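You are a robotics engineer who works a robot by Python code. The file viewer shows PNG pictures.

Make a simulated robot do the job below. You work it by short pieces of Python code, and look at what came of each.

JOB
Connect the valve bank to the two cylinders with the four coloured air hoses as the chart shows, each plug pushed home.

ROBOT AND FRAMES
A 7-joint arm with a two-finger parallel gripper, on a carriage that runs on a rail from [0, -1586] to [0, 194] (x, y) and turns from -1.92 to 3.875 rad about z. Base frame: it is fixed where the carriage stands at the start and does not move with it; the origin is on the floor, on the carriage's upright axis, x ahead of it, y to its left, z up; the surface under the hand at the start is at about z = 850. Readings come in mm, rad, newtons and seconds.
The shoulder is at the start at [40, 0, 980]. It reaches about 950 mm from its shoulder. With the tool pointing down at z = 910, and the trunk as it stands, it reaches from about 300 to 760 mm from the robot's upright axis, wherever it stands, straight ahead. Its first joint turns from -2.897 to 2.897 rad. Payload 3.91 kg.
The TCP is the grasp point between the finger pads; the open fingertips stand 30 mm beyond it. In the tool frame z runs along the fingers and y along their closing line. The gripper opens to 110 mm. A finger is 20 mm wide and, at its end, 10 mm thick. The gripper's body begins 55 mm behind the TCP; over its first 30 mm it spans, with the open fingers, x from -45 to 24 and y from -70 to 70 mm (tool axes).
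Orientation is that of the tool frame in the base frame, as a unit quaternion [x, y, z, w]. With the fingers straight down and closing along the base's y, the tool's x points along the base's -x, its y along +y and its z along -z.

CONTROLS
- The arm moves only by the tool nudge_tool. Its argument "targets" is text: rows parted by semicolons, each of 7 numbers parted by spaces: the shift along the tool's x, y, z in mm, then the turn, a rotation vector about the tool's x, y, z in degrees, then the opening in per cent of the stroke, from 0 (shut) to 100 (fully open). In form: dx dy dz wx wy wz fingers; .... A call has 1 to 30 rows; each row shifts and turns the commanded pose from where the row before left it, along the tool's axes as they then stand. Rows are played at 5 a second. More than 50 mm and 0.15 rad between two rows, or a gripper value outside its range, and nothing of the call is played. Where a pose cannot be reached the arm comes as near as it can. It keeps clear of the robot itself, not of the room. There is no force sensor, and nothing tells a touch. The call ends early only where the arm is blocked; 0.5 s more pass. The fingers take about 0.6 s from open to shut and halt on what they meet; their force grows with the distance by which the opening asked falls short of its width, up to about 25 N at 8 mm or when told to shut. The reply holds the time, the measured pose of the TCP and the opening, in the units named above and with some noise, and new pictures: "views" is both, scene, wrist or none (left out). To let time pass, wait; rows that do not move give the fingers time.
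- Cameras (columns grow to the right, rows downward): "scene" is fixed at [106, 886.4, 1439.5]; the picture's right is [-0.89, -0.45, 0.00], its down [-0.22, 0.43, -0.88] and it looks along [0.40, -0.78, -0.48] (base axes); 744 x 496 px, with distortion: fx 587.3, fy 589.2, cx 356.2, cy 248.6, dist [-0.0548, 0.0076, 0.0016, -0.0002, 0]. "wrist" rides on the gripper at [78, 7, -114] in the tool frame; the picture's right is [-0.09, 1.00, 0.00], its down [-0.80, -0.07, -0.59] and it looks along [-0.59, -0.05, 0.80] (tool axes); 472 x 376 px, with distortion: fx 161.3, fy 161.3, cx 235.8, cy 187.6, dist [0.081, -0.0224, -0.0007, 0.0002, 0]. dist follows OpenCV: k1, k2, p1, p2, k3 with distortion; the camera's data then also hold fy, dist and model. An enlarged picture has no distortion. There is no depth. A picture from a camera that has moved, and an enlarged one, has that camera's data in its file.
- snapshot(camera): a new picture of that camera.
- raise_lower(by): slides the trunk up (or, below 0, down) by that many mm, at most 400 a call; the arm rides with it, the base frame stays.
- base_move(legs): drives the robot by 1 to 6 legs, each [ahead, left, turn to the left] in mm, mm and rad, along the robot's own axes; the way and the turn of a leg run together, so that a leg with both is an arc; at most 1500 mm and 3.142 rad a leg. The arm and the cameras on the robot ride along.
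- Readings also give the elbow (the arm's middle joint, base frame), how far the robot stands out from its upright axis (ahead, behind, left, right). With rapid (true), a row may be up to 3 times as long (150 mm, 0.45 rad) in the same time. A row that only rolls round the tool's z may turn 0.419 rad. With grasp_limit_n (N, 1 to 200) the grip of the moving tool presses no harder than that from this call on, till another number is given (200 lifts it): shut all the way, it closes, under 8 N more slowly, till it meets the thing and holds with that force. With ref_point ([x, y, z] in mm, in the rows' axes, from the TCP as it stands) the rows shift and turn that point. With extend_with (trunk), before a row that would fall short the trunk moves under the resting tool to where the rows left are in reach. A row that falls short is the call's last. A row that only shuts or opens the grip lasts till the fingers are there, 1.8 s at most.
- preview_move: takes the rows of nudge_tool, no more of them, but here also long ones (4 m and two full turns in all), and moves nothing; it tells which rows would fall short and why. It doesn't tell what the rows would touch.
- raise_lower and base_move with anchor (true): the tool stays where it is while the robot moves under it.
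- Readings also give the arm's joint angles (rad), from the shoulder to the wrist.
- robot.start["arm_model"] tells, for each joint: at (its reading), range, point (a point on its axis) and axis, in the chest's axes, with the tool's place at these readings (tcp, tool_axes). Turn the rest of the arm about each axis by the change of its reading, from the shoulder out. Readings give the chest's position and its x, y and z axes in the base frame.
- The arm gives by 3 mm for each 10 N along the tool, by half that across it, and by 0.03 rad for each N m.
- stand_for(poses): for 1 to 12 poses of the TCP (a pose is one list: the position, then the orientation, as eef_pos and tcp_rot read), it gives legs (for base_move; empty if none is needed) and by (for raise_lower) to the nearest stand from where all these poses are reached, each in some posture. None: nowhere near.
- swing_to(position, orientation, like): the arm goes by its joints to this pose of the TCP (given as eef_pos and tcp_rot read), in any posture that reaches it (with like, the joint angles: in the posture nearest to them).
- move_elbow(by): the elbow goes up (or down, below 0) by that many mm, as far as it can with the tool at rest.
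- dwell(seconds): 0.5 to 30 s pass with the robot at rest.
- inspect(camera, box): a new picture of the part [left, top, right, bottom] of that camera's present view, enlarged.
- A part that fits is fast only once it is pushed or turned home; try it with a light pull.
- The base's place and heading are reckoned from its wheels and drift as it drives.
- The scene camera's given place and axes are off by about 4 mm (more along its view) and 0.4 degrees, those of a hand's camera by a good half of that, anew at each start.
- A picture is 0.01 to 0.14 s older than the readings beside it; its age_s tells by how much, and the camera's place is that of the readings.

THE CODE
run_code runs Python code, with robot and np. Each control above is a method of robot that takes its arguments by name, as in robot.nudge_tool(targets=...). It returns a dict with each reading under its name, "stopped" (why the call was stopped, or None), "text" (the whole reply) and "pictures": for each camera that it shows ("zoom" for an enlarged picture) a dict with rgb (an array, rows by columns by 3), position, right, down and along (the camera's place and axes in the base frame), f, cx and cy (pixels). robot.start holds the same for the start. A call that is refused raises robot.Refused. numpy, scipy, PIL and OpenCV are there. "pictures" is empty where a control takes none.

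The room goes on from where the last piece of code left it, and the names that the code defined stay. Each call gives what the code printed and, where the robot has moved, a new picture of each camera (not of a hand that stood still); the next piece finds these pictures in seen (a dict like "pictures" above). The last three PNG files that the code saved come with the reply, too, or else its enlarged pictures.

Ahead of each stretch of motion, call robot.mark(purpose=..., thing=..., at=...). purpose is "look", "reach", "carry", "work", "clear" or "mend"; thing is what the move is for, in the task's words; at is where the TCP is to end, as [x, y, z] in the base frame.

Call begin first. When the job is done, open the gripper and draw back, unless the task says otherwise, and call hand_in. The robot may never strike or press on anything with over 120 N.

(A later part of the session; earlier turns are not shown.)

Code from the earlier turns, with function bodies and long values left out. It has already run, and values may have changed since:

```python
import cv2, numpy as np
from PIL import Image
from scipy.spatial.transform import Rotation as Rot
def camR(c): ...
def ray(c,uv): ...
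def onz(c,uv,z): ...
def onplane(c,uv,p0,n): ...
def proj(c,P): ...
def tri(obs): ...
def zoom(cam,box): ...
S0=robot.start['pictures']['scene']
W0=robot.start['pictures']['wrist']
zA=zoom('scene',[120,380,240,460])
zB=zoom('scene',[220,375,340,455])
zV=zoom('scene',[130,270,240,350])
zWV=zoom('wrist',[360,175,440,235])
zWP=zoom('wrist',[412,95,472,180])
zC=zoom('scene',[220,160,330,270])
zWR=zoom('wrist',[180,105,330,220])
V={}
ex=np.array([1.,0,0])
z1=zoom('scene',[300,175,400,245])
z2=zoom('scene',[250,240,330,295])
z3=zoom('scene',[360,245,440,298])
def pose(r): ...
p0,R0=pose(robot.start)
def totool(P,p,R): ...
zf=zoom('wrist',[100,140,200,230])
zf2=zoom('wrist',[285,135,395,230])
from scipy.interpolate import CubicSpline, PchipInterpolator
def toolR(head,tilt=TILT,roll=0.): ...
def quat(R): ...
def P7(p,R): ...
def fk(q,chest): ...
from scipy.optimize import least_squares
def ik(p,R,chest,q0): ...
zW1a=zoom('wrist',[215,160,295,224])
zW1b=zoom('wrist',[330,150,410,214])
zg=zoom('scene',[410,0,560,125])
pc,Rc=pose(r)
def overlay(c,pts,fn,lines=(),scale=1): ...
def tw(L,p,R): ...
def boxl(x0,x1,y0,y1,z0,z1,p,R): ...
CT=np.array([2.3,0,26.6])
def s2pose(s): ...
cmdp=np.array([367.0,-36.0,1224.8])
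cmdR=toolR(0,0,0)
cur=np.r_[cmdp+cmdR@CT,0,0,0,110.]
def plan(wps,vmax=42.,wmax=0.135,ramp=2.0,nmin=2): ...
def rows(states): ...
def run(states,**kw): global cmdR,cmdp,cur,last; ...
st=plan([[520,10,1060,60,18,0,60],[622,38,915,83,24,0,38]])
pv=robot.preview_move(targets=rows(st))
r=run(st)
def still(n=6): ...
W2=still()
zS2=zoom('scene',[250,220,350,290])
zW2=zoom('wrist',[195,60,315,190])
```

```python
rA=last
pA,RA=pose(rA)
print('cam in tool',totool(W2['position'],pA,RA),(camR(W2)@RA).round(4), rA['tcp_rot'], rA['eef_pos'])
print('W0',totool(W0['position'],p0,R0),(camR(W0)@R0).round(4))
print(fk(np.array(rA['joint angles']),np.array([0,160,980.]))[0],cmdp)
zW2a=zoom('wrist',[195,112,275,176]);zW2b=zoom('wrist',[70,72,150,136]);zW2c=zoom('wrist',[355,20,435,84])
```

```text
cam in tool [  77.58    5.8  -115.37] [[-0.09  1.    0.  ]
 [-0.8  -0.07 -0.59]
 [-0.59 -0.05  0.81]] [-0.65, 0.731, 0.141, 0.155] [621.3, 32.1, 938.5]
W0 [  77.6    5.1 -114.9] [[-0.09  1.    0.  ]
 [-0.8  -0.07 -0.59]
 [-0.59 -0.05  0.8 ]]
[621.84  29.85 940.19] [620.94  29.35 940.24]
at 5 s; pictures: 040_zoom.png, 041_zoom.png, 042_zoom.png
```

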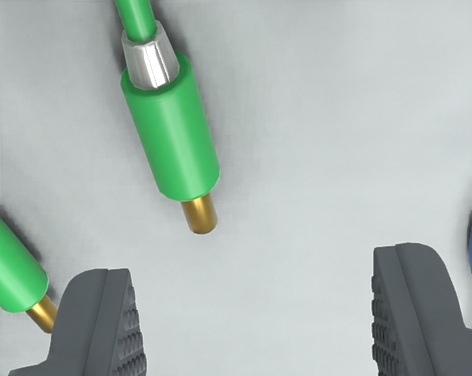

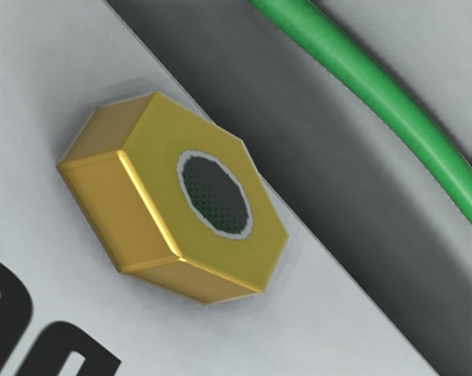

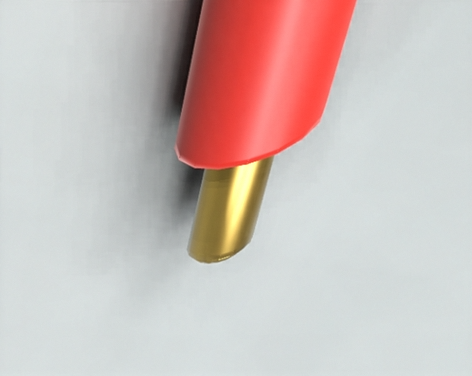

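```python
XR0=camR(W0)@R0   # rows: camera axes in tool frame
Xt0=np.array([78,7,-114.])
SR0=camR(S0);St0=np.array(S0['position'],float)
def norm_uv(c,uv):
    o,d=ray(c,uv);q=camR(c)@d;return q[:2]/q[2]
POSES={}
def addpose(k,r,pc=None,Rc=None):
    p,R=pose(r)
    if pc is not None:
        p=(p+pc)/2;R=Rot.from_matrix([R,Rc]).mean().as_matrix()
    POSES[k]=(p,R)
addpose(0,robot.start,np.array([367,-196.1,1224.6]),R0);POSES[1]=(np.array([367.05,-35.9,1224.6]),R0);addpose(2,rA,cmdp,cmdR)
OBS=[]  # (cam 'S'/'W', pose key, point name or tool coords, normalized uv, sigma)
def ob(cam,k,pt,c,uv,s=1.5): OBS.append((cam,k,pt,norm_uv(c,uv),s/c['f']))
PTS={}
for n,a,b in [(1,(195,396),(367,127)),(2,(337,289),(268,133)),(3,(468,191),(170,140)),(4,(590,101),(73,146))]:
    ob('S',None,'V%d'%n,zV,a);ob('W',0,'V%d'%n,zWV,b);PTS['V%d'%n]=V[n]
ob('W',1,'V1',zW1b,(232,285))
for n,uv in dict(LU=(339,408),LD=(490,296),SO=(319,155),SI=(454,73)).items():
    ob('S',None,n,zC,uv);PTS[n]=onplane(zC,uv,[699,0,0],ex)
ob('W',0,'LD',zWR,(351,316));ob('W',1,'LD',zW1a,(181,272));ob('W',1,'LU',zW1a,(377,259));ob('W',2,'LD',zW2b,(215,195))
for n,c,a,k,d,b in [('y1',zA,(159,358),0,zWP,(401,281)),('y2',zA,(415,367),0,zWP,(420,214)),('b1',zB,(205,331),0,zWP,(400,123)),('b2',zB,(453,370),0,zWP,(441,29)),
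  ('r1',z3,(222,324),0,zWR,(410,116)),('r2',z3,(495,352),0,zWR,(402,58)),('g2',z2,(435,332),1,zW1a,(353,138)),('g1',z2,(175,338),1,zW1a,(391,194))]:
    ob('S',None,n,c,a,2);ob('W',k,n,d,b,2);PTS[n]=tri([(c,a),(d,b)])[0]
ob('W',2,'g2',zW2a,(204,224),3);ob('W',2,'r1',zW2c,(219,250),5)
# fingertip corners
ob('W',2,(10,-19,30),zW2a,(128,268),3);ob('W',2,(10,19,30),zW2a,(375,248),3)
ob('W',0,(10,-55,30),zf,(350,88),3);ob('W',0,(-10,-55,30),zf,(373,160),3);ob('W',0,(10,55,30),zf2,(80,62),3);ob('W',0,(-10,55,30),zf2,(70,133),3)
ob('S',2,(-10,-19,30),zS2,(388,157),3);ob('S',2,(10,-19,30),zS2,(427,157),3);ob('S',2,(-10,19,30),zS2,(506,197),3)
ob('S',1,(-10,-55,30),zg,(324,386),3);ob('S',1,(10,-55,30),zg,(369,390),3)
PORTS=['V1','V2','V3','V4','LU','LD','SO','SI']
CAL={}
def BA(verbose=True):
    ks=list(POSES);ns=list(PTS)
    def unpack(x):
        SR=Rot.from_rotvec(x[3:6]*1e-3).as_matrix()@SR0;St=St0+x[:3]
        XR=Rot.from_rotvec(x[9:12]*1e-3).as_matrix()@XR0;Xt=Xt0+x[6:9]
        T={k:(POSES[k][0]+x[12+6*i:15+6*i],Rot.from_rotvec(x[15+6*i:18+6*i]*1e-3).as_matrix()@POSES[k][1]) for i,k in enumerate(ks)}
        o=12+6*len(ks);P={n:x[o+3*i:o+3*i+3] for i,n in enumerate(ns)}
        return SR,St,XR,Xt,T,P
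    def res(x,show=False):
        SR,St,XR,Xt,T,P=unpack(x);out=[x[:3]/4,x[3:6]/6,x[6:9]/2.2,x[9:12]/4]
        for i in range(len(ks)): out+=[x[12+6*i:15+6*i]/0.8,x[15+6*i:18+6*i]/4]
        for cam,k,pt,uv,s in OBS:
            if isinstance(pt,str): Q=P[pt] if not pt.startswith('T:') else T[k][0]+T[k][1]@P[pt]
            else: Q=T[k][0]+T[k][1]@np.array(pt)
            q=SR@(Q-St) if cam=='S' else XR@(T[k][1].T@(Q-T[k][0])-Xt)
            e=(q[:2]/q[2]-uv)/s;out.append(e)
            if show and np.abs(e).max()>1.5:print(cam,k,pt,e)
        A=np.array([P[n] for n in PORTS]);B=np.c_[np.ones(8),A[:,1]]
        out.append((A[:,0]-B@np.linalg.lstsq(B,A[:,0],rcond=None)[0])/0.2)
        out.append((A[:6,2]-A[:6,2].mean())/0.2);out.append([(A[6,2]-A[7,2])/0.2])
        out.append((A[:3,1]-A[1:4,1]-50)/0.2)
        zt=np.array([P[n][2] for n in ['y1','y2','b1','b2','r1','r2','g1','g2']]);out.append((zt-zt.mean())/0.6)
        return np.concatenate(out)
    x0=np.r_[np.zeros(12+6*len(ks)),np.concatenate([PTS[n] for n in ns])]
    s=least_squares(res,x0,loss='soft_l1',f_scale=2)
    SR,St,XR,Xt,T,P=unpack(s.x);CAL.update(SR=SR,St=St,XR=XR,Xt=Xt,T=T,P=P);PTS.update(P)
    if verbose:
        res(s.x,True);print('cost',s.cost,'scene',s.x[:6],'wrist',s.x[6:12])
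        for i,k in enumerate(ks):print(k,s.x[12+6*i:18+6*i])
        for n in ns:print(n,P[n],end='; ')
        print()
BA()
def cS(c):
    d=dict(c);d.update(position=CAL['St'],right=CAL['SR'][0],down=CAL['SR'][1],along=CAL['SR'][2]);return d
def cW(c,T):
    p,R=T;A=CAL['XR']@R.T;d=dict(c);d.update(position=p+R@CAL['Xt'],right=A[0],down=A[1],along=A[2]);return d
```

```text
W 2 (10, 19, 30) [-2.09 -0.31]
S 2 (10, -19, 30) [1.57 0.06]
cost 12.833829723308394 scene [ 0.61 -3.46  0.35  0.2  -2.92  3.42] wrist [-0.81 -2.67  3.54  1.83 -1.89 -3.63]
0 [-0.05  0.18  0.    1.   -1.44  0.15]
1 [-0.08  0.1  -0.2   1.64 -1.    0.12]
2 [ 0.11 -0.15  0.18 -0.52  0.59  1.23]
V1 [696.56 382.71 904.1 ]; V2 [696.53 332.71 904.11]; V3 [696.49 282.7  904.12]; V4 [696.36 232.68 904.09]; LU [696.17  88.15 904.17]; LD [695.95 -30.74 904.15]; SO [ 696.16   88.49 1019.12]; SI [ 696.    -10.71 1019.12]; y1 [600.36 516.22 857.18]; y2 [549.75 493.28 857.27]; b1 [484.95 436.78 857.2 ]; b2 [431.28 421.96 857.33]; r1 [486.76  13.73 857.11]; r2 [433.14  -1.93 857.12]; g2 [638.61  79.71 856.94]; g1 [685.25 106.9  857.11];
at 5 s; pictures: none, as the robot has not moved
```

```python
def circ(C,ax,rad,n=33):
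    ax=np.array(ax,float)/np.linalg.norm(ax);u=np.cross(ax,[0,0,1.]);u/=np.linalg.norm(u);v=np.cross(ax,u)
    t=np.linspace(0,2*np.pi,n);return np.array(C)+rad*(np.outer(np.cos(t),u)+np.outer(np.sin(t),v))
PL=dict(pin=16.,body=28.,rb=7.5,rp=3.2)
def plugl(tip,ax):
    ax=np.array(ax,float)/np.linalg.norm(ax);tip=np.array(tip)
    return [circ(tip-ax*1.2,ax,PL['rp']),circ(tip-ax*PL['pin'],ax,PL['rb']),circ(tip-ax*(PL['pin']+PL['body']),ax,PL['rb']),[tip,tip-ax*56]]
def hv(h,el=0): h,el=np.radians([h,el]);return np.array([np.cos(h)*np.cos(el),np.sin(h)*np.cos(el),np.sin(el)])
a=cW(zW2a,CAL['T'][2])
print(onz(a,(150,62),857.2),onz(a,(140,25),857.2),onz(cS(z2),(476,299),857.2))
overlay(a,[],'o1.png',plugl(PTS['g2'],hv(89)),2)
overlay(cS(z2),[],'o2.png',plugl(PTS['g2'],hv(89))+plugl(PTS['g1'],hv(97))+[circ(PTS['LU'],ex,4)],1.5)
overlay(cS(zA),[],'o3.png',plugl(PTS['y1'],hv(114.5))+plugl(PTS['y2'],hv(114)),1.5);
```

```text
[638.23  33.6  857.2 ] [637.77  25.5  857.2 ] [637.81  64.75 857.2 ]
at 5 s; pictures: o1.png, o2.png, o3.png
```

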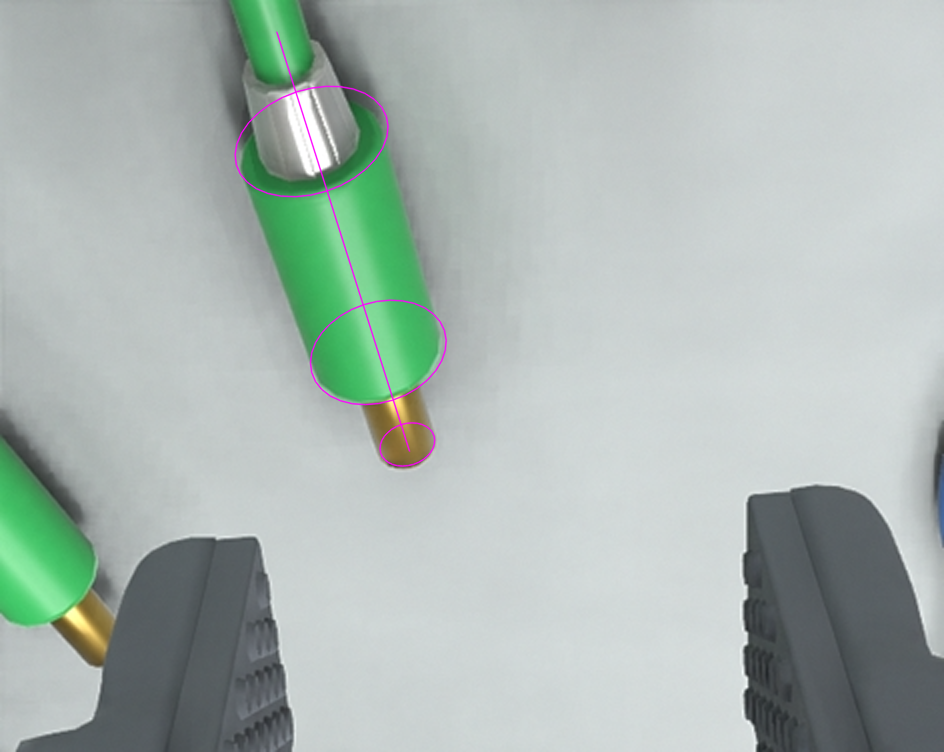

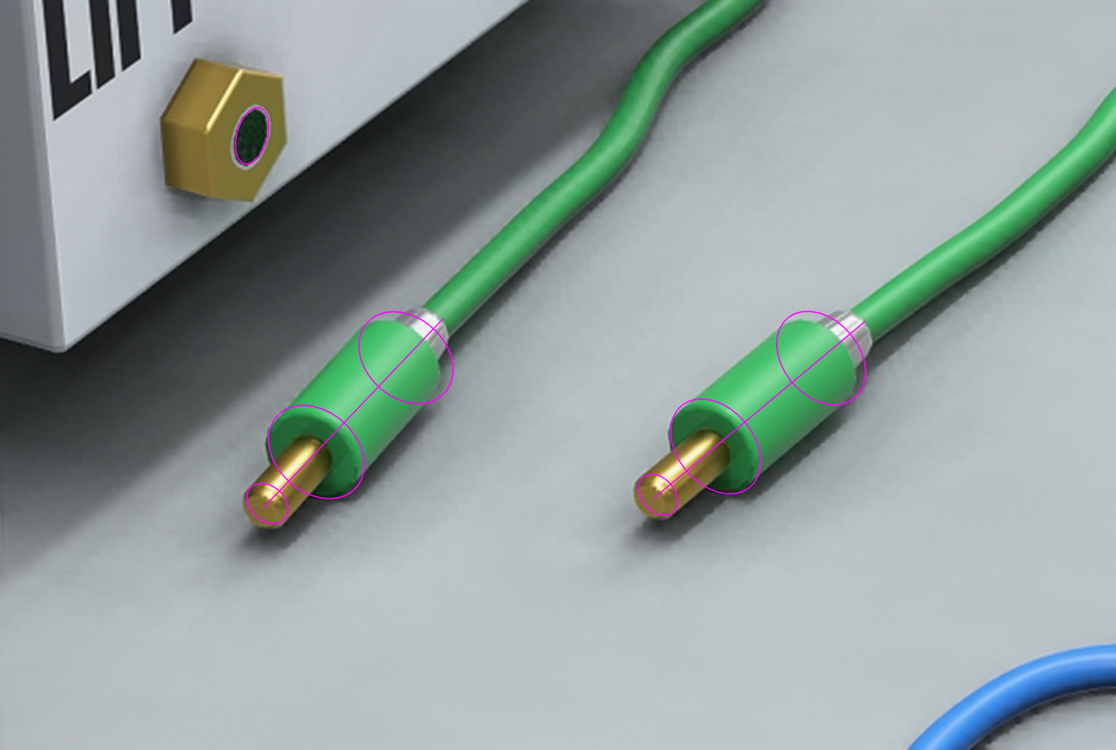

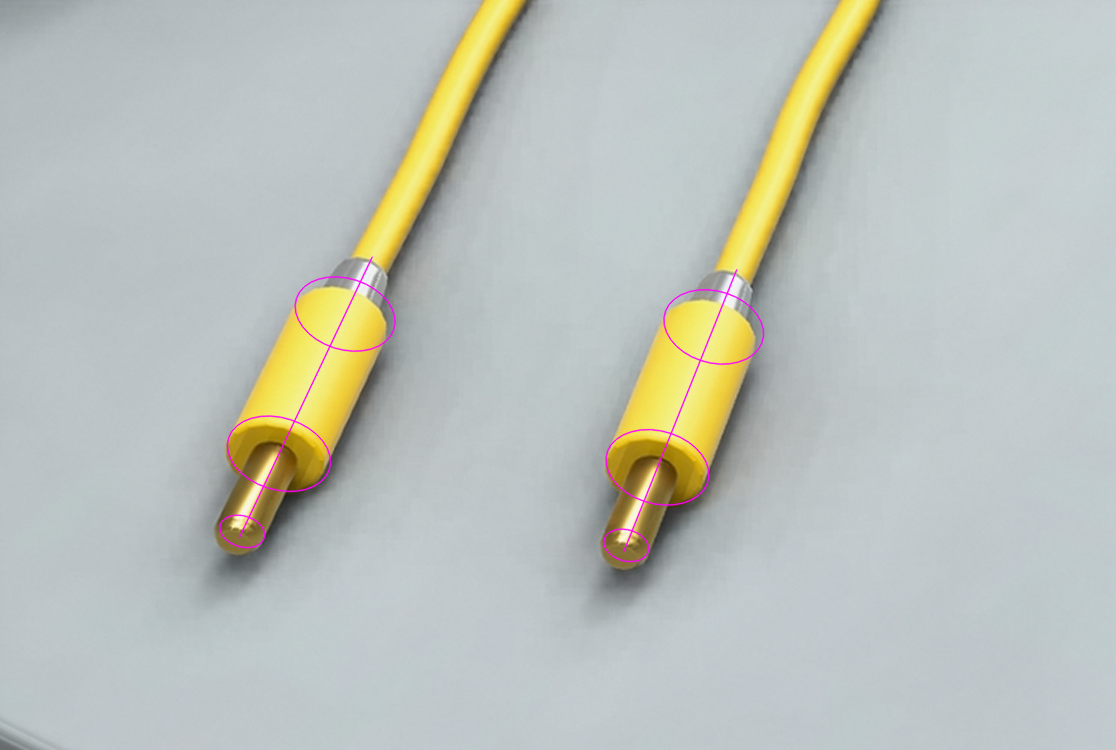

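```python
PL.update(body=27.,rb=7.3,rp=3.3)
g=PTS['g2']-hv(89)*32.5
st=plan([[g[0]-2,g[1]-2,880,85,24,0,36],[g[0],g[1],858.0,86,24,0,34]],vmax=22)
r=run(st)
s=cur.copy();s[6]=0
r=run([s])
zS=zoom('scene',[260,225,350,290]);zW=zoom('wrist',[195,115,275,179])
```

```text
n 5 t 7.2 stopped None pinch [638.3  48.7 856.9] err [ 0.2  1.6 -1. ] rot [-0.24 -0.2  -0.1 ] w 34.0 q [0.463, 0.798, 0.215, 1.318, 0.276, 1.15, -1.932] chest [-0.7, 161.7, 979.6]
n 1 t 7.8 stopped None pinch [638.3  48.7 856.9] err [ 0.2  1.6 -1. ] rot [-0.24 -0.2  -0.1 ] w 13.0 q [0.463, 0.798, 0.215, 1.318, 0.276, 1.15, -1.932] chest [-0.7, 161.7, 979.6]
at 8 s; pictures: scene, wrist, 045_zoom.png, 046_zoom.png
```

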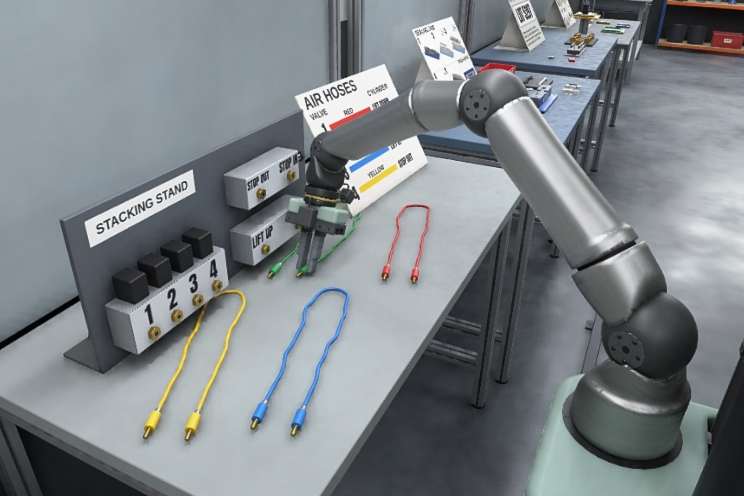

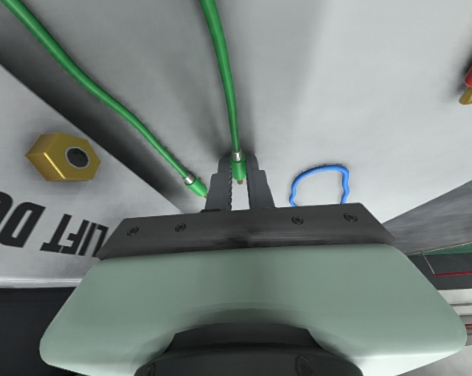

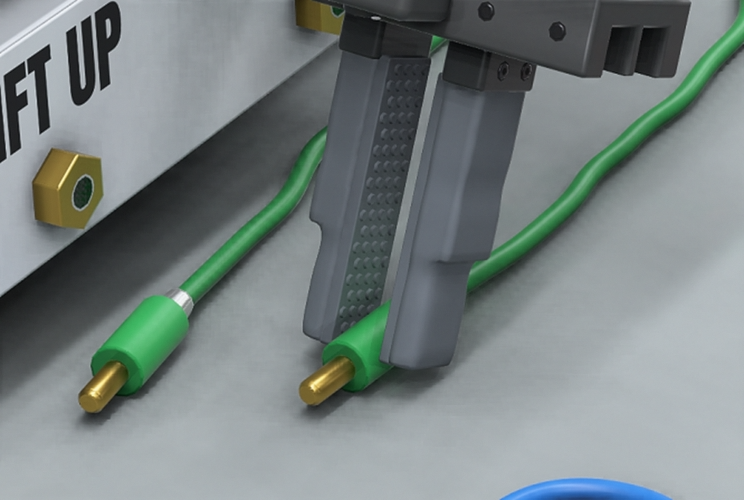

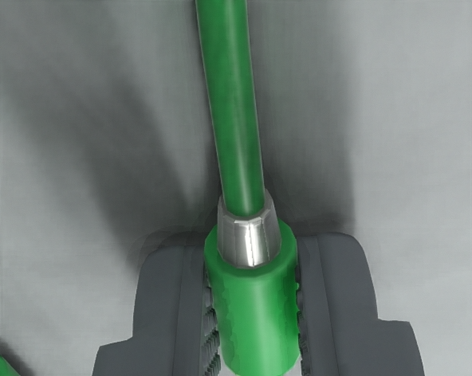

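```python
robot.mark(purpose='carry',thing='green hose plug to valve 2',at=[640,333,929])
st=plan([[628,62,885,82,24,0,0],[592,150,925,55,24,0,0]],vmax=32)
r=run(st)
z1b=zoom('scene',[250,150,450,290])
```

```text
n 7 t 9.6 stopped None pinch [592.5 149.9 925.4] err [ 0.4 -0.2  0.4] rot [ 0.06 -0.19  0.15] w 13.0 q [0.312, 0.424, 0.178, 1.758, 0.422, 0.819, -1.389] chest [-0.6, 161.8, 979.6]
at 10 s; pictures: scene, wrist, 049_zoom.png
```

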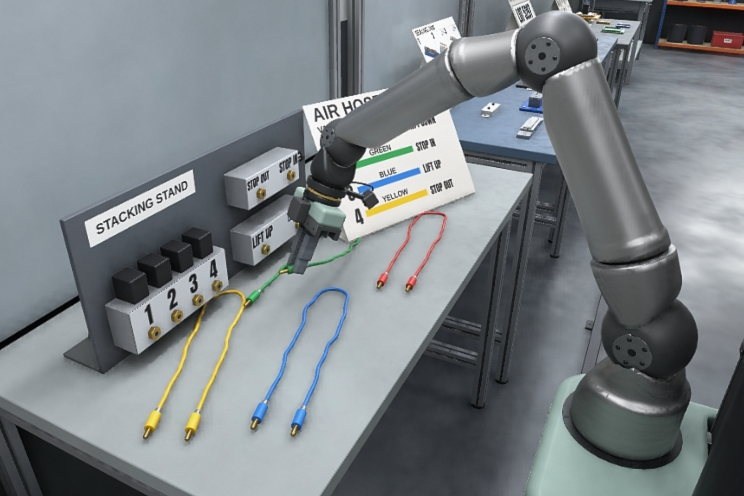

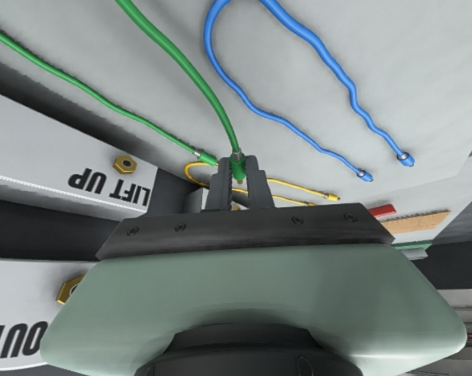

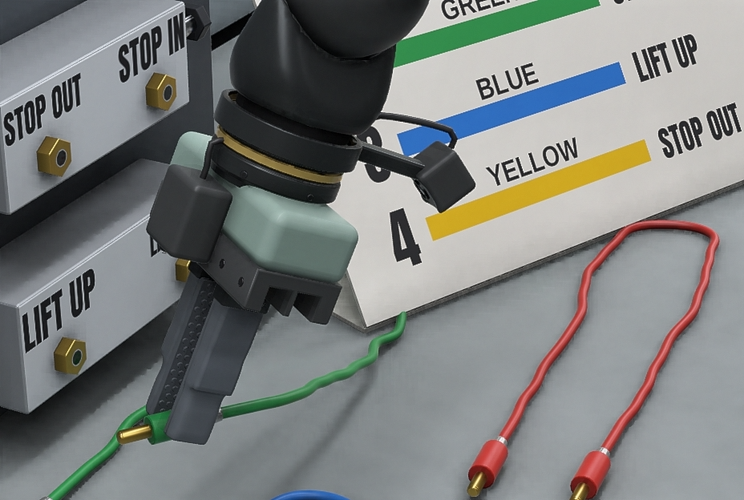

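```python
S3=cS(seen['scene']);S0c=cS(S0)
z1c=zoom('scene',[315,205,405,270]);z1d=zoom('scene',[410,160,500,225]);z1e=zoom('scene',[215,250,335,330])
print('orig near',onz(cS(z1),(388,308),850),'far',onz(S0c,(428,163),850),'back',onz(cS(z1),(78,233),850))
print('orig entry',onz(cS(z1),(438,266),857))
print('now near',onz(cS(z1b),(365,333),850),'far',onz(S3,(474,194),850),'entry',onz(cS(z1b),(403,315),857))
```

```text
orig near [ 668.86 -209.35  850.  ] far [ 642.9  -633.82  850.  ] back [ 787.82 -213.    850.  ]
orig entry [ 662.2  -232.05  857.  ]
now near [620.59 -96.08 850.  ] far [ 459.18 -477.86  850.  ] entry [ 604.9  -115.27  857.  ]
at 10 s; pictures: 051_zoom.png, 052_zoom.png, 053_zoom.png
```

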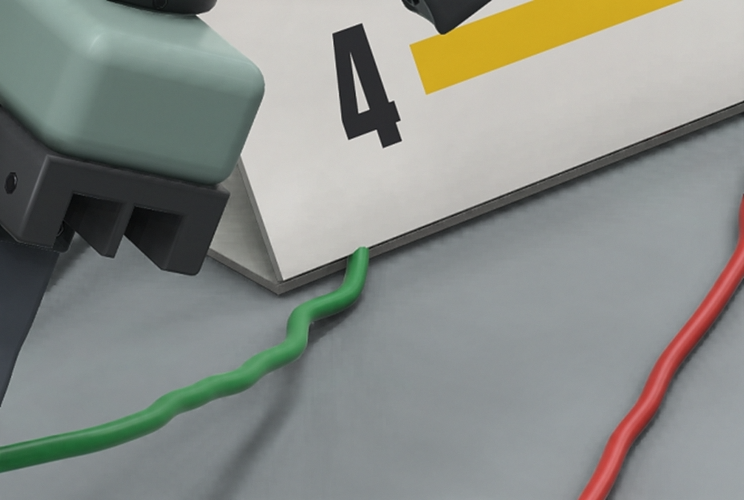

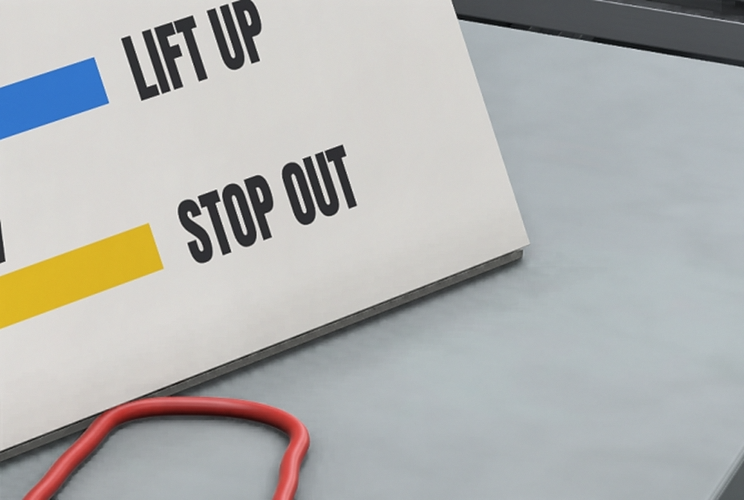

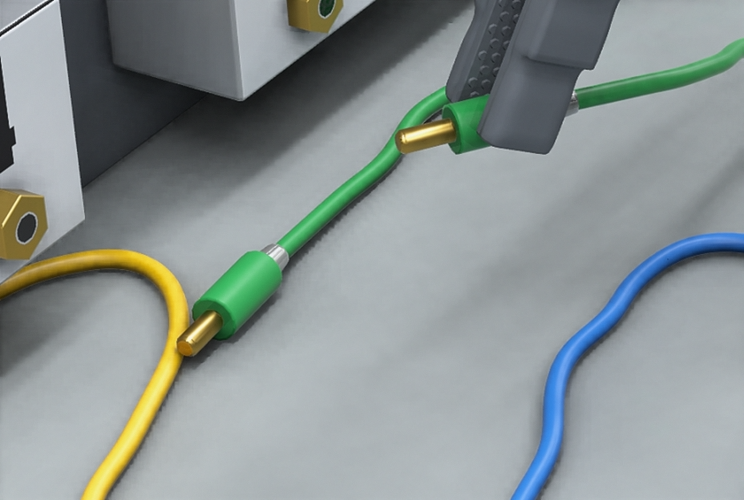

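```python
F0=onz(cS(z1),(388,308),850);G0=onz(S0c,(428,163),850)
u0=(G0-F0)/np.linalg.norm(G0-F0);n0=np.cross([0,0,1.],u0)
print('u0',u0,'n0',n0)
def cf(P,F,u): n=np.cross([0,0,1.],u);d=P-F;return np.array([d@u,d@n,d[2]]).round(1)
zCh=a_=None
for nm,c,uv in [('apex',S0c,(295,96)),('board bottom',cS(z1),(388,298)),('edge',cS(z1),(245,3)),('backboard foot',cS(z1),(76,105)),('base',cS(z1),(78,228)),('base2',cS(z1),(60,222))]:
    print(nm,cf(onplane(c,uv,F0,u0),F0,u0))
print(cf(onz(cS(z1),(76,105),853),F0,u0),cf(onz(cS(z1),(330,163),853),F0,u0))
F1=onz(cS(z1c),(280,295),850);G1=onz(cS(z1d),(523,261),850);u1=(G1-F1)/np.linalg.norm(G1-F1)
print(F1,G1,np.linalg.norm(G1-F1),u1,np.degrees(np.arctan2(u1[1],u1[0])))
print('apex now',cf(onplane(S3,(303,106),F1,u1),F1,u1))
for uv in [(360,252),(352,290),(305,315),(297,345),(270,362),(165,408),(0,458)]:
    print(uv,[cf(onz(cS(z1c),uv,z),F1,u1) for z in (856,862,870)])
zt=zoom('scene',[285,85,385,160]);zr=zoom('scene',[280,140,330,240])
```

```text
u0 [-0.06 -1.    0.  ] n0 [ 1.   -0.06  0.  ]
apex [  0.  148.7 263.8]
board bottom [-0.   0.   3.6]
edge [-0.  53.2 94.5]
backboard foot [  0.  120.4  44.8]
base [ -0.  121.5  -0.2]
base2 [ -0.  128.8   0.3]
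[ 81.  177.8   3. ] [83.9 73.3  3. ]
[620.   -95.29 850.  ] [ 457.83 -479.62  850.  ] 417.13905023174914 [-0.39 -0.92  0.  ] -112.87745380729068
apex now [ -0.  147.8 264.4]
(360, 252) [array([26.1, -3.3,  6. ]), array([ 18.7, -12. ,  12. ]), array([  8.7, -23.7,  20. ])]
(352, 290) [array([  9.9, -19. ,   6. ]), array([  2.6, -27.6,  12. ]), array([ -7.2, -39. ,  20. ])]
(305, 315) [array([ -9.2, -21.9,   6. ]), array([-16.4, -30.4,  12. ]), array([-25.9, -41.8,  20. ])]
(297, 345) [array([-21.7, -33.5,   6. ]), array([-28.7, -41.9,  12. ]), array([-38. , -53.2,  20. ])]
(270, 362) [array([-33.2, -36.2,   6. ]), array([-40.1, -44.6,  12. ]), array([-49.3, -55.8,  20. ])]
(165, 408) [array([-70.1, -37.8,   6. ]), array([-76.6, -46.2,  12. ]), array([-85.2, -57.4,  20. ])]
(0, 458) [array([-118.6,  -31.2,    6. ]), array([-124.6,  -39.7,   12. ]), array([-132.6,  -51. ,   20. ])]
at 10 s; pictures: 054_zoom.png, 055_zoom.png
```

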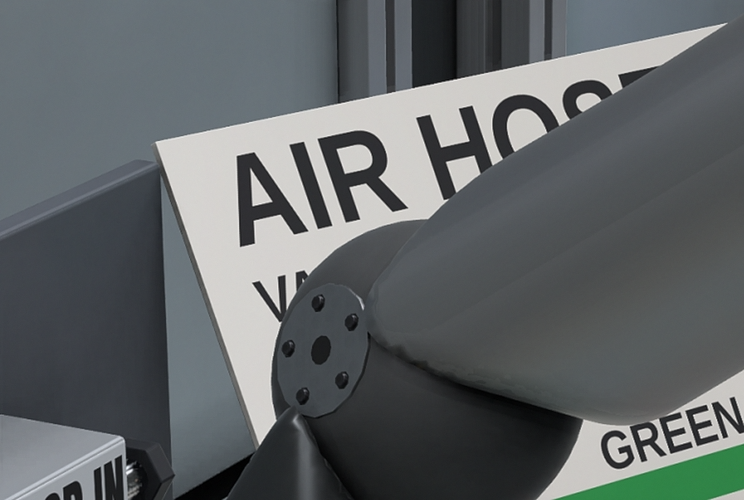

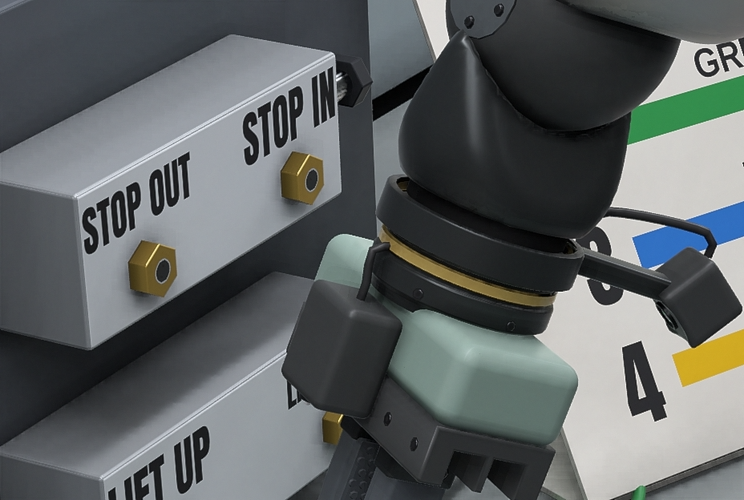

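```python
robot.mark(purpose='mend',thing='green hose caught in the chart',at=[600,148,883])
st=plan([[600,156,858.5,68,24,0,0]],vmax=22)
r=run(st)
s=cur.copy();s[6]=30
r=run([s])
z1f=zoom('scene',[300,215,400,285])
```

```text
n 6 t 11.1 stopped None pinch [599.2 155.5 858.4] err [-0.7 -0.6 -0.1] rot [0.2  0.05 0.02] w 13.0 q [0.349, 0.583, 0.237, 1.717, 0.396, 0.799, -1.614] chest [-0.7, 161.8, 979.6]
n 1 t 11.7 stopped None pinch [599.2 155.3 858.5] err [-0.8 -0.7 -0. ] rot [ 0.11 -0.01  0.  ] w 30.0 q [0.349, 0.583, 0.237, 1.717, 0.396, 0.799, -1.614] chest [-0.7, 161.7, 979.6]
at 12 s; pictures: scene, wrist, 058_zoom.png
```

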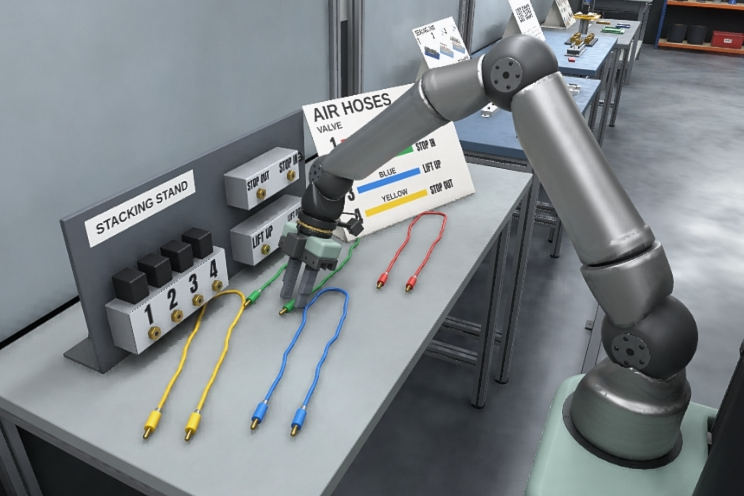

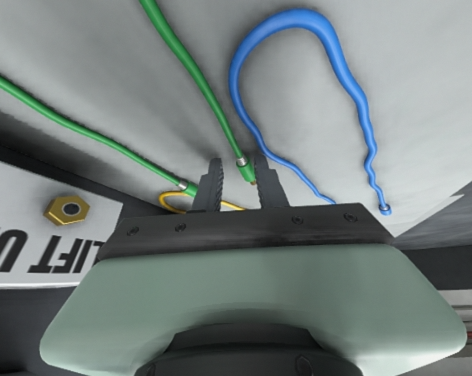

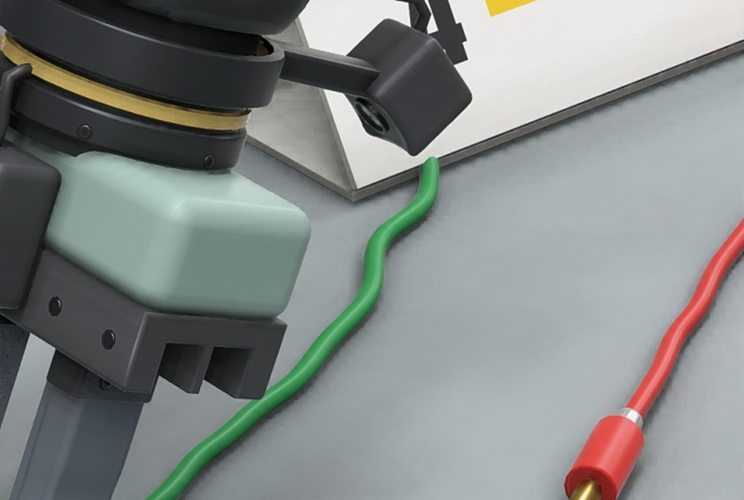

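```python
F1=onz(cS(z1f),(355,203),850);print(F1)
for uv in [(431,162),(427,198),(382,238),(369,297),(330,342),(295,383),(255,412),(205,455),(165,492)]:
    P=onz(cS(z1f),uv,854);print(uv,P,cf(P,F1,u1))
st=plan([[596,150,905,62,20,0,30],[560,60,975,-30,8,0,30],[583,-45,900,-104,0,0,30]])
for s in st:print(s)
print(robot.preview_move(targets=rows(st))['text'])
```

```text
[620.87 -94.59 850.  ]
(431, 162) [ 609.24 -121.69  854.  ] [29.5 -0.2  4. ]
(427, 198) [ 599.91 -100.56  854.  ] [ 13.6 -17.    4. ]
(382, 238) [600.37 -72.42 854.  ] [-12.4 -27.5   4. ]
(369, 297) [587.57 -39.65 854.  ] [-37.7 -52.    4. ]
(330, 342) [585.42 -12.01 854.  ] [-62.3 -64.8   4. ]
(295, 383) [583.4   12.21 854.  ] [-83.8 -76.    4. ]
(255, 412) [585.67  30.75 854.  ] [-101.8  -81.2    4. ]
(205, 455) [586.75  56.3  854.  ] [-125.8  -90.1    4. ]
(165, 492) [586.95  77.24 854.  ] [-145.1  -98.1    4. ]
[599.22 154.9  868.73  66.91  23.15   0.    30.  ]
[596.81 151.37 899.46  63.38  20.59   0.    30.  ]
[592.67 144.2  916.66  56.05  18.36   0.    30.  ]
[588.46 137.14 928.74  48.56  16.71   0.    30.  ]
[584.3  130.15 938.71  41.    15.38   0.    30.  ]
[580.27 123.19 947.01  33.4   14.29   0.    30.  ]
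[576.42 116.2  953.91  25.78  13.36   0.    30.  ]
[572.83 109.14 959.62  18.15  12.55   0.    30.  ]
[569.54 101.96 964.29  10.51  11.82   0.    30.  ]
[566.61  94.62 968.03   2.87  11.14   0.    30.  ]
[564.12  87.08 970.93  -4.78  10.47   0.    30.  ]
[562.12  79.28 973.03 -12.43   9.79   0.    30.  ]
[560.72  71.17 974.37 -20.07   9.07   0.    30.  ]
[560.04  62.66 974.97 -27.7    8.27   0.    30.  ]
[560.12  53.68 974.53 -35.32   7.38   0.    30.  ]
[560.7   44.23 972.28 -42.95   6.5    0.    30.  ]
[561.78  34.33 968.26 -50.57   5.63   0.    30.  ]
[563.34  24.02 962.6  -58.2    4.78   0.    30.  ]
[565.39  13.32 955.39 -65.83   3.95   0.    30.  ]
[567.93   2.27 946.74 -73.46   3.13   0.    30.  ]
[570.96  -9.12 936.77 -81.09   2.32   0.    30.  ]
[574.48 -20.82 925.58 -88.73   1.53   0.    30.  ]
[578.49 -32.78 913.29 -96.36   0.76   0.    30.  ]
[ 581.83  -41.92  903.41 -102.09    0.19    0.     30.  ]
[ 583.  -45.  900. -104.    0.    0.   30.]
every row is in reach
at 12 s; pictures: scene, wrist
```

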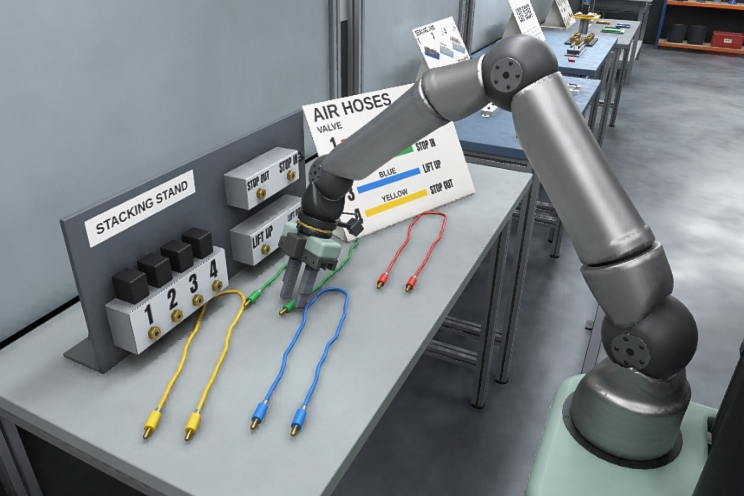

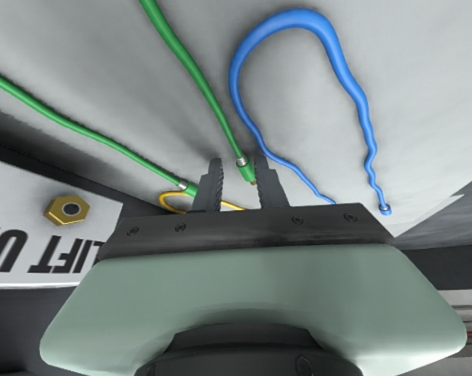

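```python
robot.mark(purpose='mend',thing='green hose caught in the chart',at=[600,-75,881])
st=plan([[598,150,895,63,20,0,30],[578,50,935,-15,10,0,30],[597,-62,885,-86,2,0,28]])
r=run(st)
Tm=lambda r:((pose(r)[0]+cmdp)/2,Rot.from_matrix([pose(r)[1],cmdR]).mean().as_matrix())
T5=Tm(r)
zW5=zoom('wrist',[165,95,305,207]);zS5=zoom('scene',[310,205,400,270])
```

```text
n 23 t 16.6 stopped None pinch [596.5 -62.9 884.8] err [-0.5 -0.7 -0.2] rot [-0.35 -0.02  0.3 ] w 29.3 q [0.016, 0.728, -0.564, 1.412, 0.372, 1.094, 0.871] chest [-0.7, 161.8, 979.3]
at 17 s; pictures: scene, wrist, 063_zoom.png, 064_zoom.png
```

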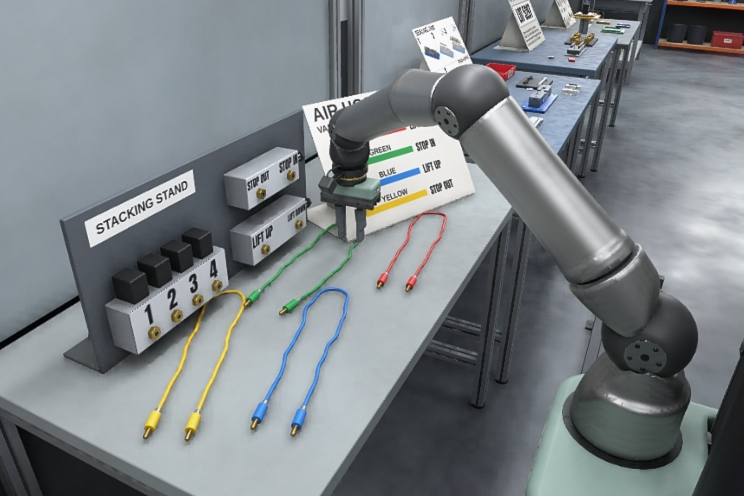

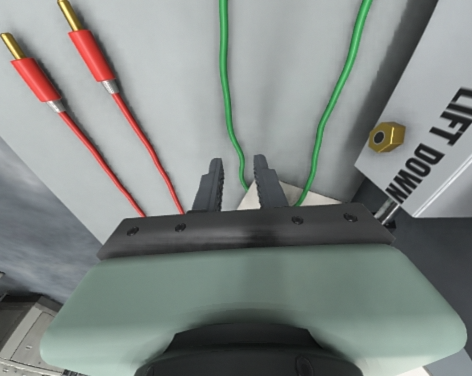

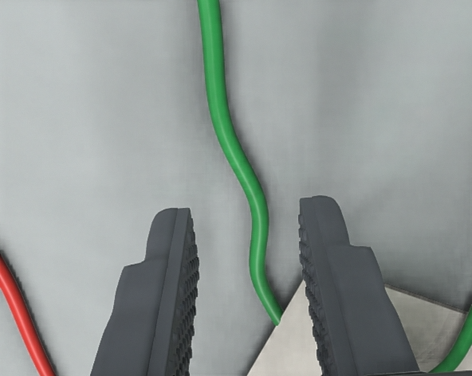

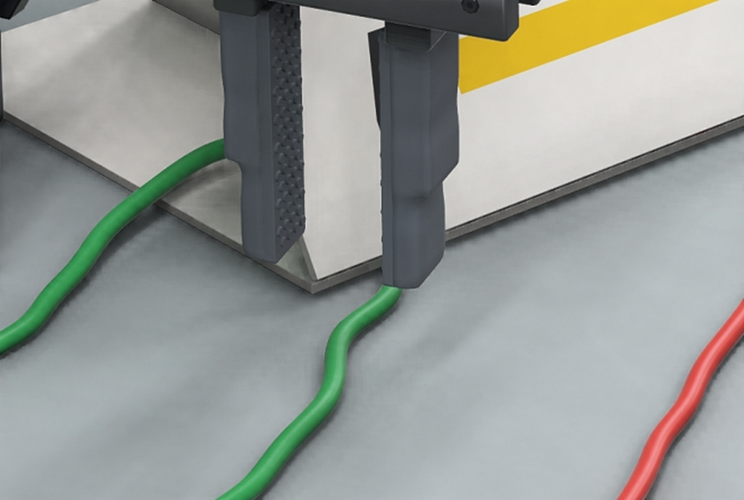

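```python
def dens(L,n=20):
    L=np.array(L,float);return np.concatenate([np.linspace(a,b,n,endpoint=False) for a,b in zip(L[:-1],L[1:])]+[L[-1:]])
def tricurve(c1,pts,c2,curve):
    R2=[ray(c2,uv) for uv in dens(curve)];out=[]
    for uv in pts:
        o,d=ray(c1,uv);best=None
        for o2,d2 in R2:
            n=np.cross(d,d2);e=abs((o2-o)@n)/np.linalg.norm(n)
            if best is None or e<best[0]:
                t=np.cross(o2-o,d2)@n/(n@n);best=(e,o+t*d)
        out.append(best)
    return out
a=cW(zW5,T5)
for e,P in tricurve(a,[(209,20),(215,80),(226,135),(248,180),(260,215),(257,260),(265,295),(276,320)],cS(z1f),[(431,162),(430,180),(427,198),(405,220),(382,238),(374,265),(369,297),(350,320),(330,342),(295,383),(255,412),(205,455)]):
    print(round(e,2),P,cf(P,F1,u1),)
print([onz(a,uv,853.2) for uv in [(209,20),(215,80),(226,135),(248,180),(260,215),(257,260),(265,295)]])
print(tri([(a,(303,281)),(cS(zS5),(316,280))]))
zW5b=zoom('wrist',[215,160,295,224])
```

```text
0.05 [587.51 -14.98 851.27] [-60.4 -61.7   1.3]
0.07 [588.47 -30.76 851.48] [-46.2 -54.7   1.5]
0.05 [591.16 -47.28 851.37] [-32.  -45.8   1.4]
0.06 [597.92 -62.77 850.81] [-20.4 -33.5   0.8]
0.05 [601.92 -75.28 851.8 ] [-10.4 -25.    1.8]
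0.01 [600.95 -93.26 852.41] [  6.5 -18.9   2.4]
0.03 [ 604.09 -109.8   851.64] [20.5 -9.5  1.6]
0.04 [ 608.38 -119.99  854.41] [28.3 -1.6  4.4]
[array([587.6, -14.6, 853.2]), array([588.54, -30.26, 853.2 ]), array([591.21, -46.57, 853.2 ]), array([597.88, -61.62, 853.2 ]), array([601.87, -74.5 , 853.2 ]), array([600.92, -92.73, 853.2 ]), array([ 604.01, -108.61,  853.2 ])]
(array([619.97, -99.4 , 853.99]), [array([ 6. , -5.5]), array([10. , -3.9])])
at 17 s; pictures: 066_zoom.png
```

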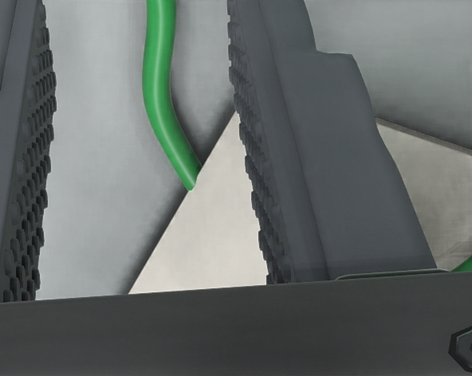

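```python
st=plan([[600.8,-76,853.2,-84,0,0,22]],vmax=16)
r=run(st)
s=cur.copy();s[6]=0
r=run([s])
zW6=zoom('wrist',[190,125,290,205]);zS6=zoom('scene',[310,205,400,270])
```

```text
n 5 t 18.0 stopped None pinch [601.5 -76.3 853.9] err [ 0.7 -0.3  0.7] rot [ 0.    0.   -0.09] w 22.2 q [0.086, 0.791, -0.518, 1.379, 0.41, 1.08, 0.798] chest [-0.7, 161.8, 979.3]
n 1 t 18.7 stopped None pinch [601.2 -76.4 853.9] err [ 0.4 -0.4  0.7] rot [ 0.    0.   -0.09] w 5.3 q [0.086, 0.789, -0.52, 1.379, 0.41, 1.08, 0.798] chest [-0.7, 161.7, 979.3]
at 19 s; pictures: scene, wrist, 069_zoom.png, 070_zoom.png
```

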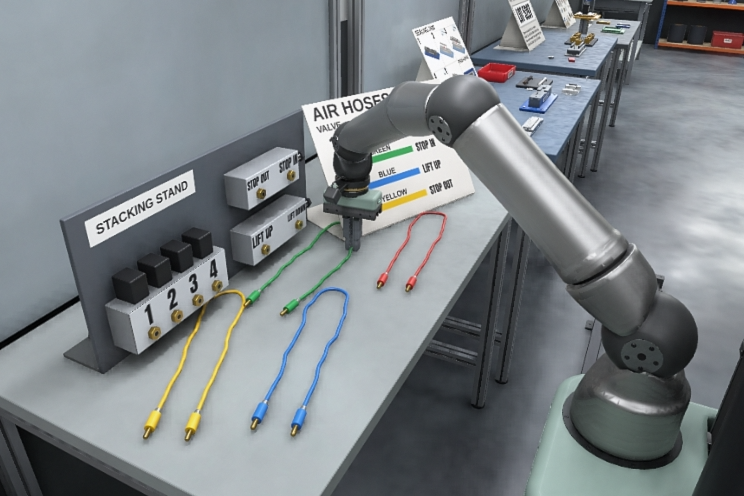

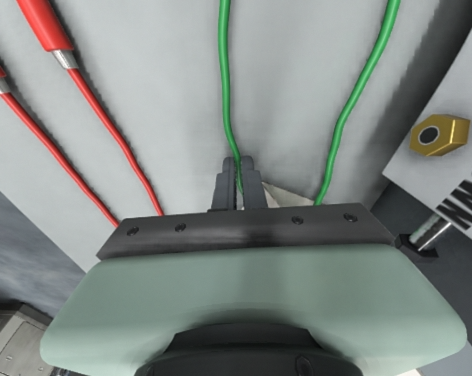

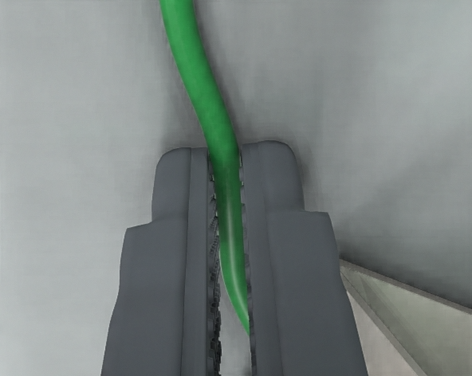

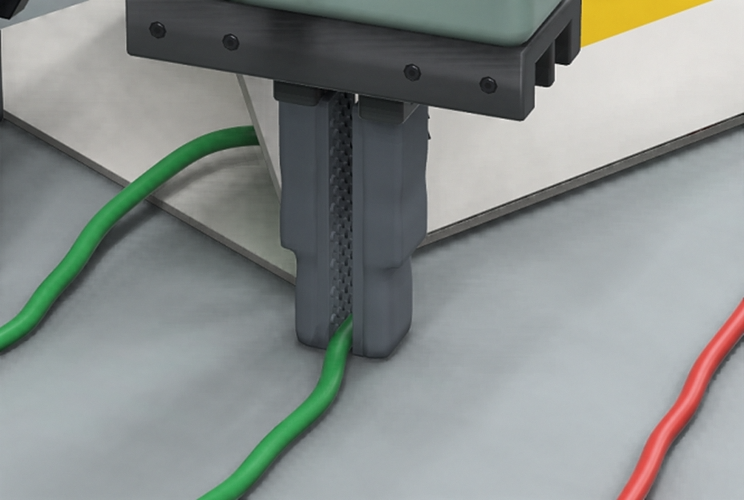

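```python
n1=np.cross([0,0,1.],u1)
F1=np.array([620.7,-95.5,850])
def cp(u,n,z): return F1+u*u1+n*n1+np.array([0,0,z])
robot.mark(purpose='mend',thing='green hose caught in the chart',at=list(cp(-30,0,36)))
st=plan([list(cp(-16,-12,7))+[-100,7,-4,0],list(cp(-18,-3,9))+[-113,7,-10,0],list(cp(-29,-3,9))+[-113,-2,-10,0]],vmax=12,wmax=0.07)
for s in st:print(s)
r=run(st)
zW7=zoom('wrist',[170,125,330,225]);zS7=zoom('scene',[290,165,410,265])
print(onz(cS(seen['scene']),(474,194),850))
```

```text
[601.63 -76.   853.42 -84.77   0.53  -0.11   0.  ]
[604.08 -76.   854.06 -87.12   2.08  -0.5    0.  ]
[607.28 -76.01 854.89 -90.32   4.01  -1.18   0.  ]
[610.43 -76.03 855.69 -93.66   5.62  -2.05   0.  ]
[613.52 -76.06 856.45 -97.16   6.7   -3.09   0.  ]
[ 616.43  -76.12  857.14 -100.75    7.     -4.26    0.  ]
[ 618.59  -76.42  857.71 -104.23    7.     -5.7     0.  ]
[ 620.47  -76.87  858.23 -107.65    7.     -7.3     0.  ]
[ 622.51  -77.41  858.72 -111.03    7.     -8.98    0.  ]
[ 626.51  -76.15  859.   -113.      5.55  -10.      0.  ]
[ 628.04  -71.92  859.   -113.      1.77  -10.      0.  ]
[ 628.93  -68.7   859.   -113.     -1.06  -10.      0.  ]
[ 629.21  -67.61  859.   -113.     -2.    -10.      0.  ]
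n 13 t 21.4 stopped None pinch [627.2 -73.6 855.8] err [-1.3 -2.7 -2.9] rot [-6.68  1.3   2.96] w 5.2 q [0.051, 0.974, -0.634, 1.073, 0.421, 1.374, 1.332] chest [-0.9, 161.8, 979.2]
[ 459.18 -477.86  850.  ]
at 21 s; pictures: scene, wrist, 073_zoom.png, 074_zoom.png
```

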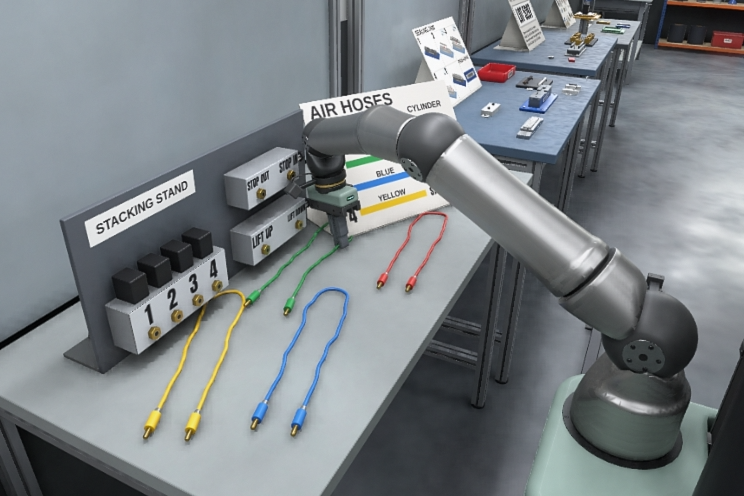

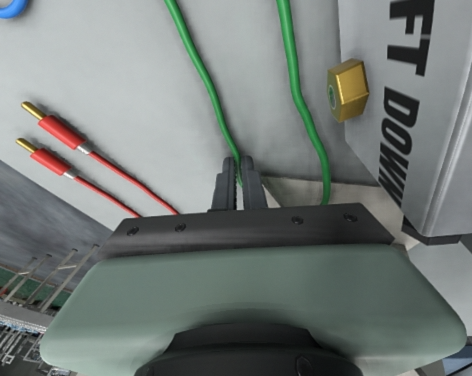

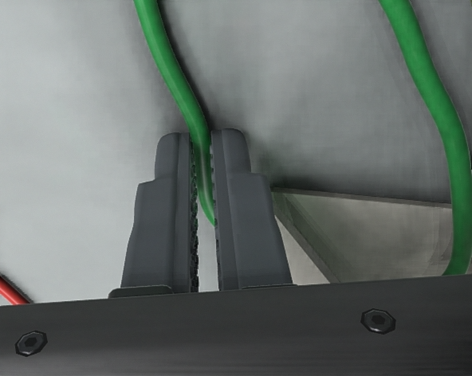

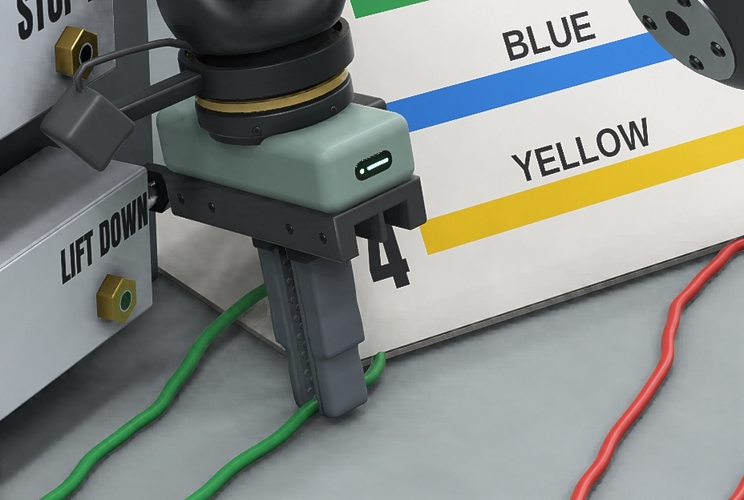

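```python
print(r['text'])
pm,Rm=pose(r)
print('rail corners');
for c in [(24,57,-55),(-24,57,-55),(24,57,-70),(24,50,-100),(-24,50,-100),(78,7,-114),(0,0,30),(-45,20,-58),(-45,20,-90)]:
    P=pm+Rm@np.array(c);print(c,P.round(1),cf(P,F1,u1))
w=robot.snapshot(camera='wrist')['pictures']['wrist'];print(w['position'],w['along'],zW7['position'],zW7['along'])
print('F now',onz(cW(zW7,(pm,Rm)),(272,188),853))
za=zoom('scene',[280,160,350,230]);zb=zoom('scene',[315,215,385,265]);zc=zoom('wrist',[340,150,472,290])
```

```text
t: 21.4
eef_pos: [630.9, -75.1, 882.2]
tcp_rot: [0.82, 0.566, -0.077, -0.039]
gripper_width: 5.2
joint angles: [0.051, 0.974, -0.634, 1.073, 0.421, 1.374, 1.332]
elbow: [371.9, 121.1, 1167.1]
joints allow a turn about the tool's z of: [1.745, -4.887]
trunk travel left (down, up): [-425.0, 165.0]
robot x, y, heading: [-0.6, 159.6, 0.003]
stands out: [725.0, 209.0, 243.0, 1957.0]
chest position: [-0.9, 161.8, 979.2]
chest axes: [[1.0, -0.0001, 0.0002], [0.0001, 1.0, -0.0001], [-0.0002, 0.0001, 1.0]]
rail corners
(24, 57, -55) [701.2 -71.7 925.8] [-53.2  64.9  75.8]
(-24, 57, -55) [ 684.5 -116.6  929.7] [-5.4 67.  79.7]
(24, 57, -70) [703.7 -71.4 940.6] [-54.5  67.1  90.6]
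(24, 50, -100) [702.4 -68.2 971.2] [-56.9  64.6 121.2]
(-24, 50, -100) [ 685.7 -113.   975.1] [ -9.1  66.7 125.1]
(78, 7, -114) [683.9  -2.1 987. ] [-110.6   21.9  137. ]
(0, 0, 30) [625.8 -75.8 852.6] [-20.1  -3.    2.6]
(-45, 20, -58) [ 643.6 -122.9  940. ] [16.4 31.7 90. ]
(-45, 20, -90) [ 649.  -122.2  971.5] [ 13.6  36.5 121.5]
[682.5  -3.1 988. ] [-0.39 -0.55 -0.74] [682.5  -3.1 988. ] [-0.39 -0.55 -0.74]
F now [642.89 -94.47 853.  ]
at 21 s; pictures: 077_zoom.png, 078_zoom.png, 079_zoom.png
```

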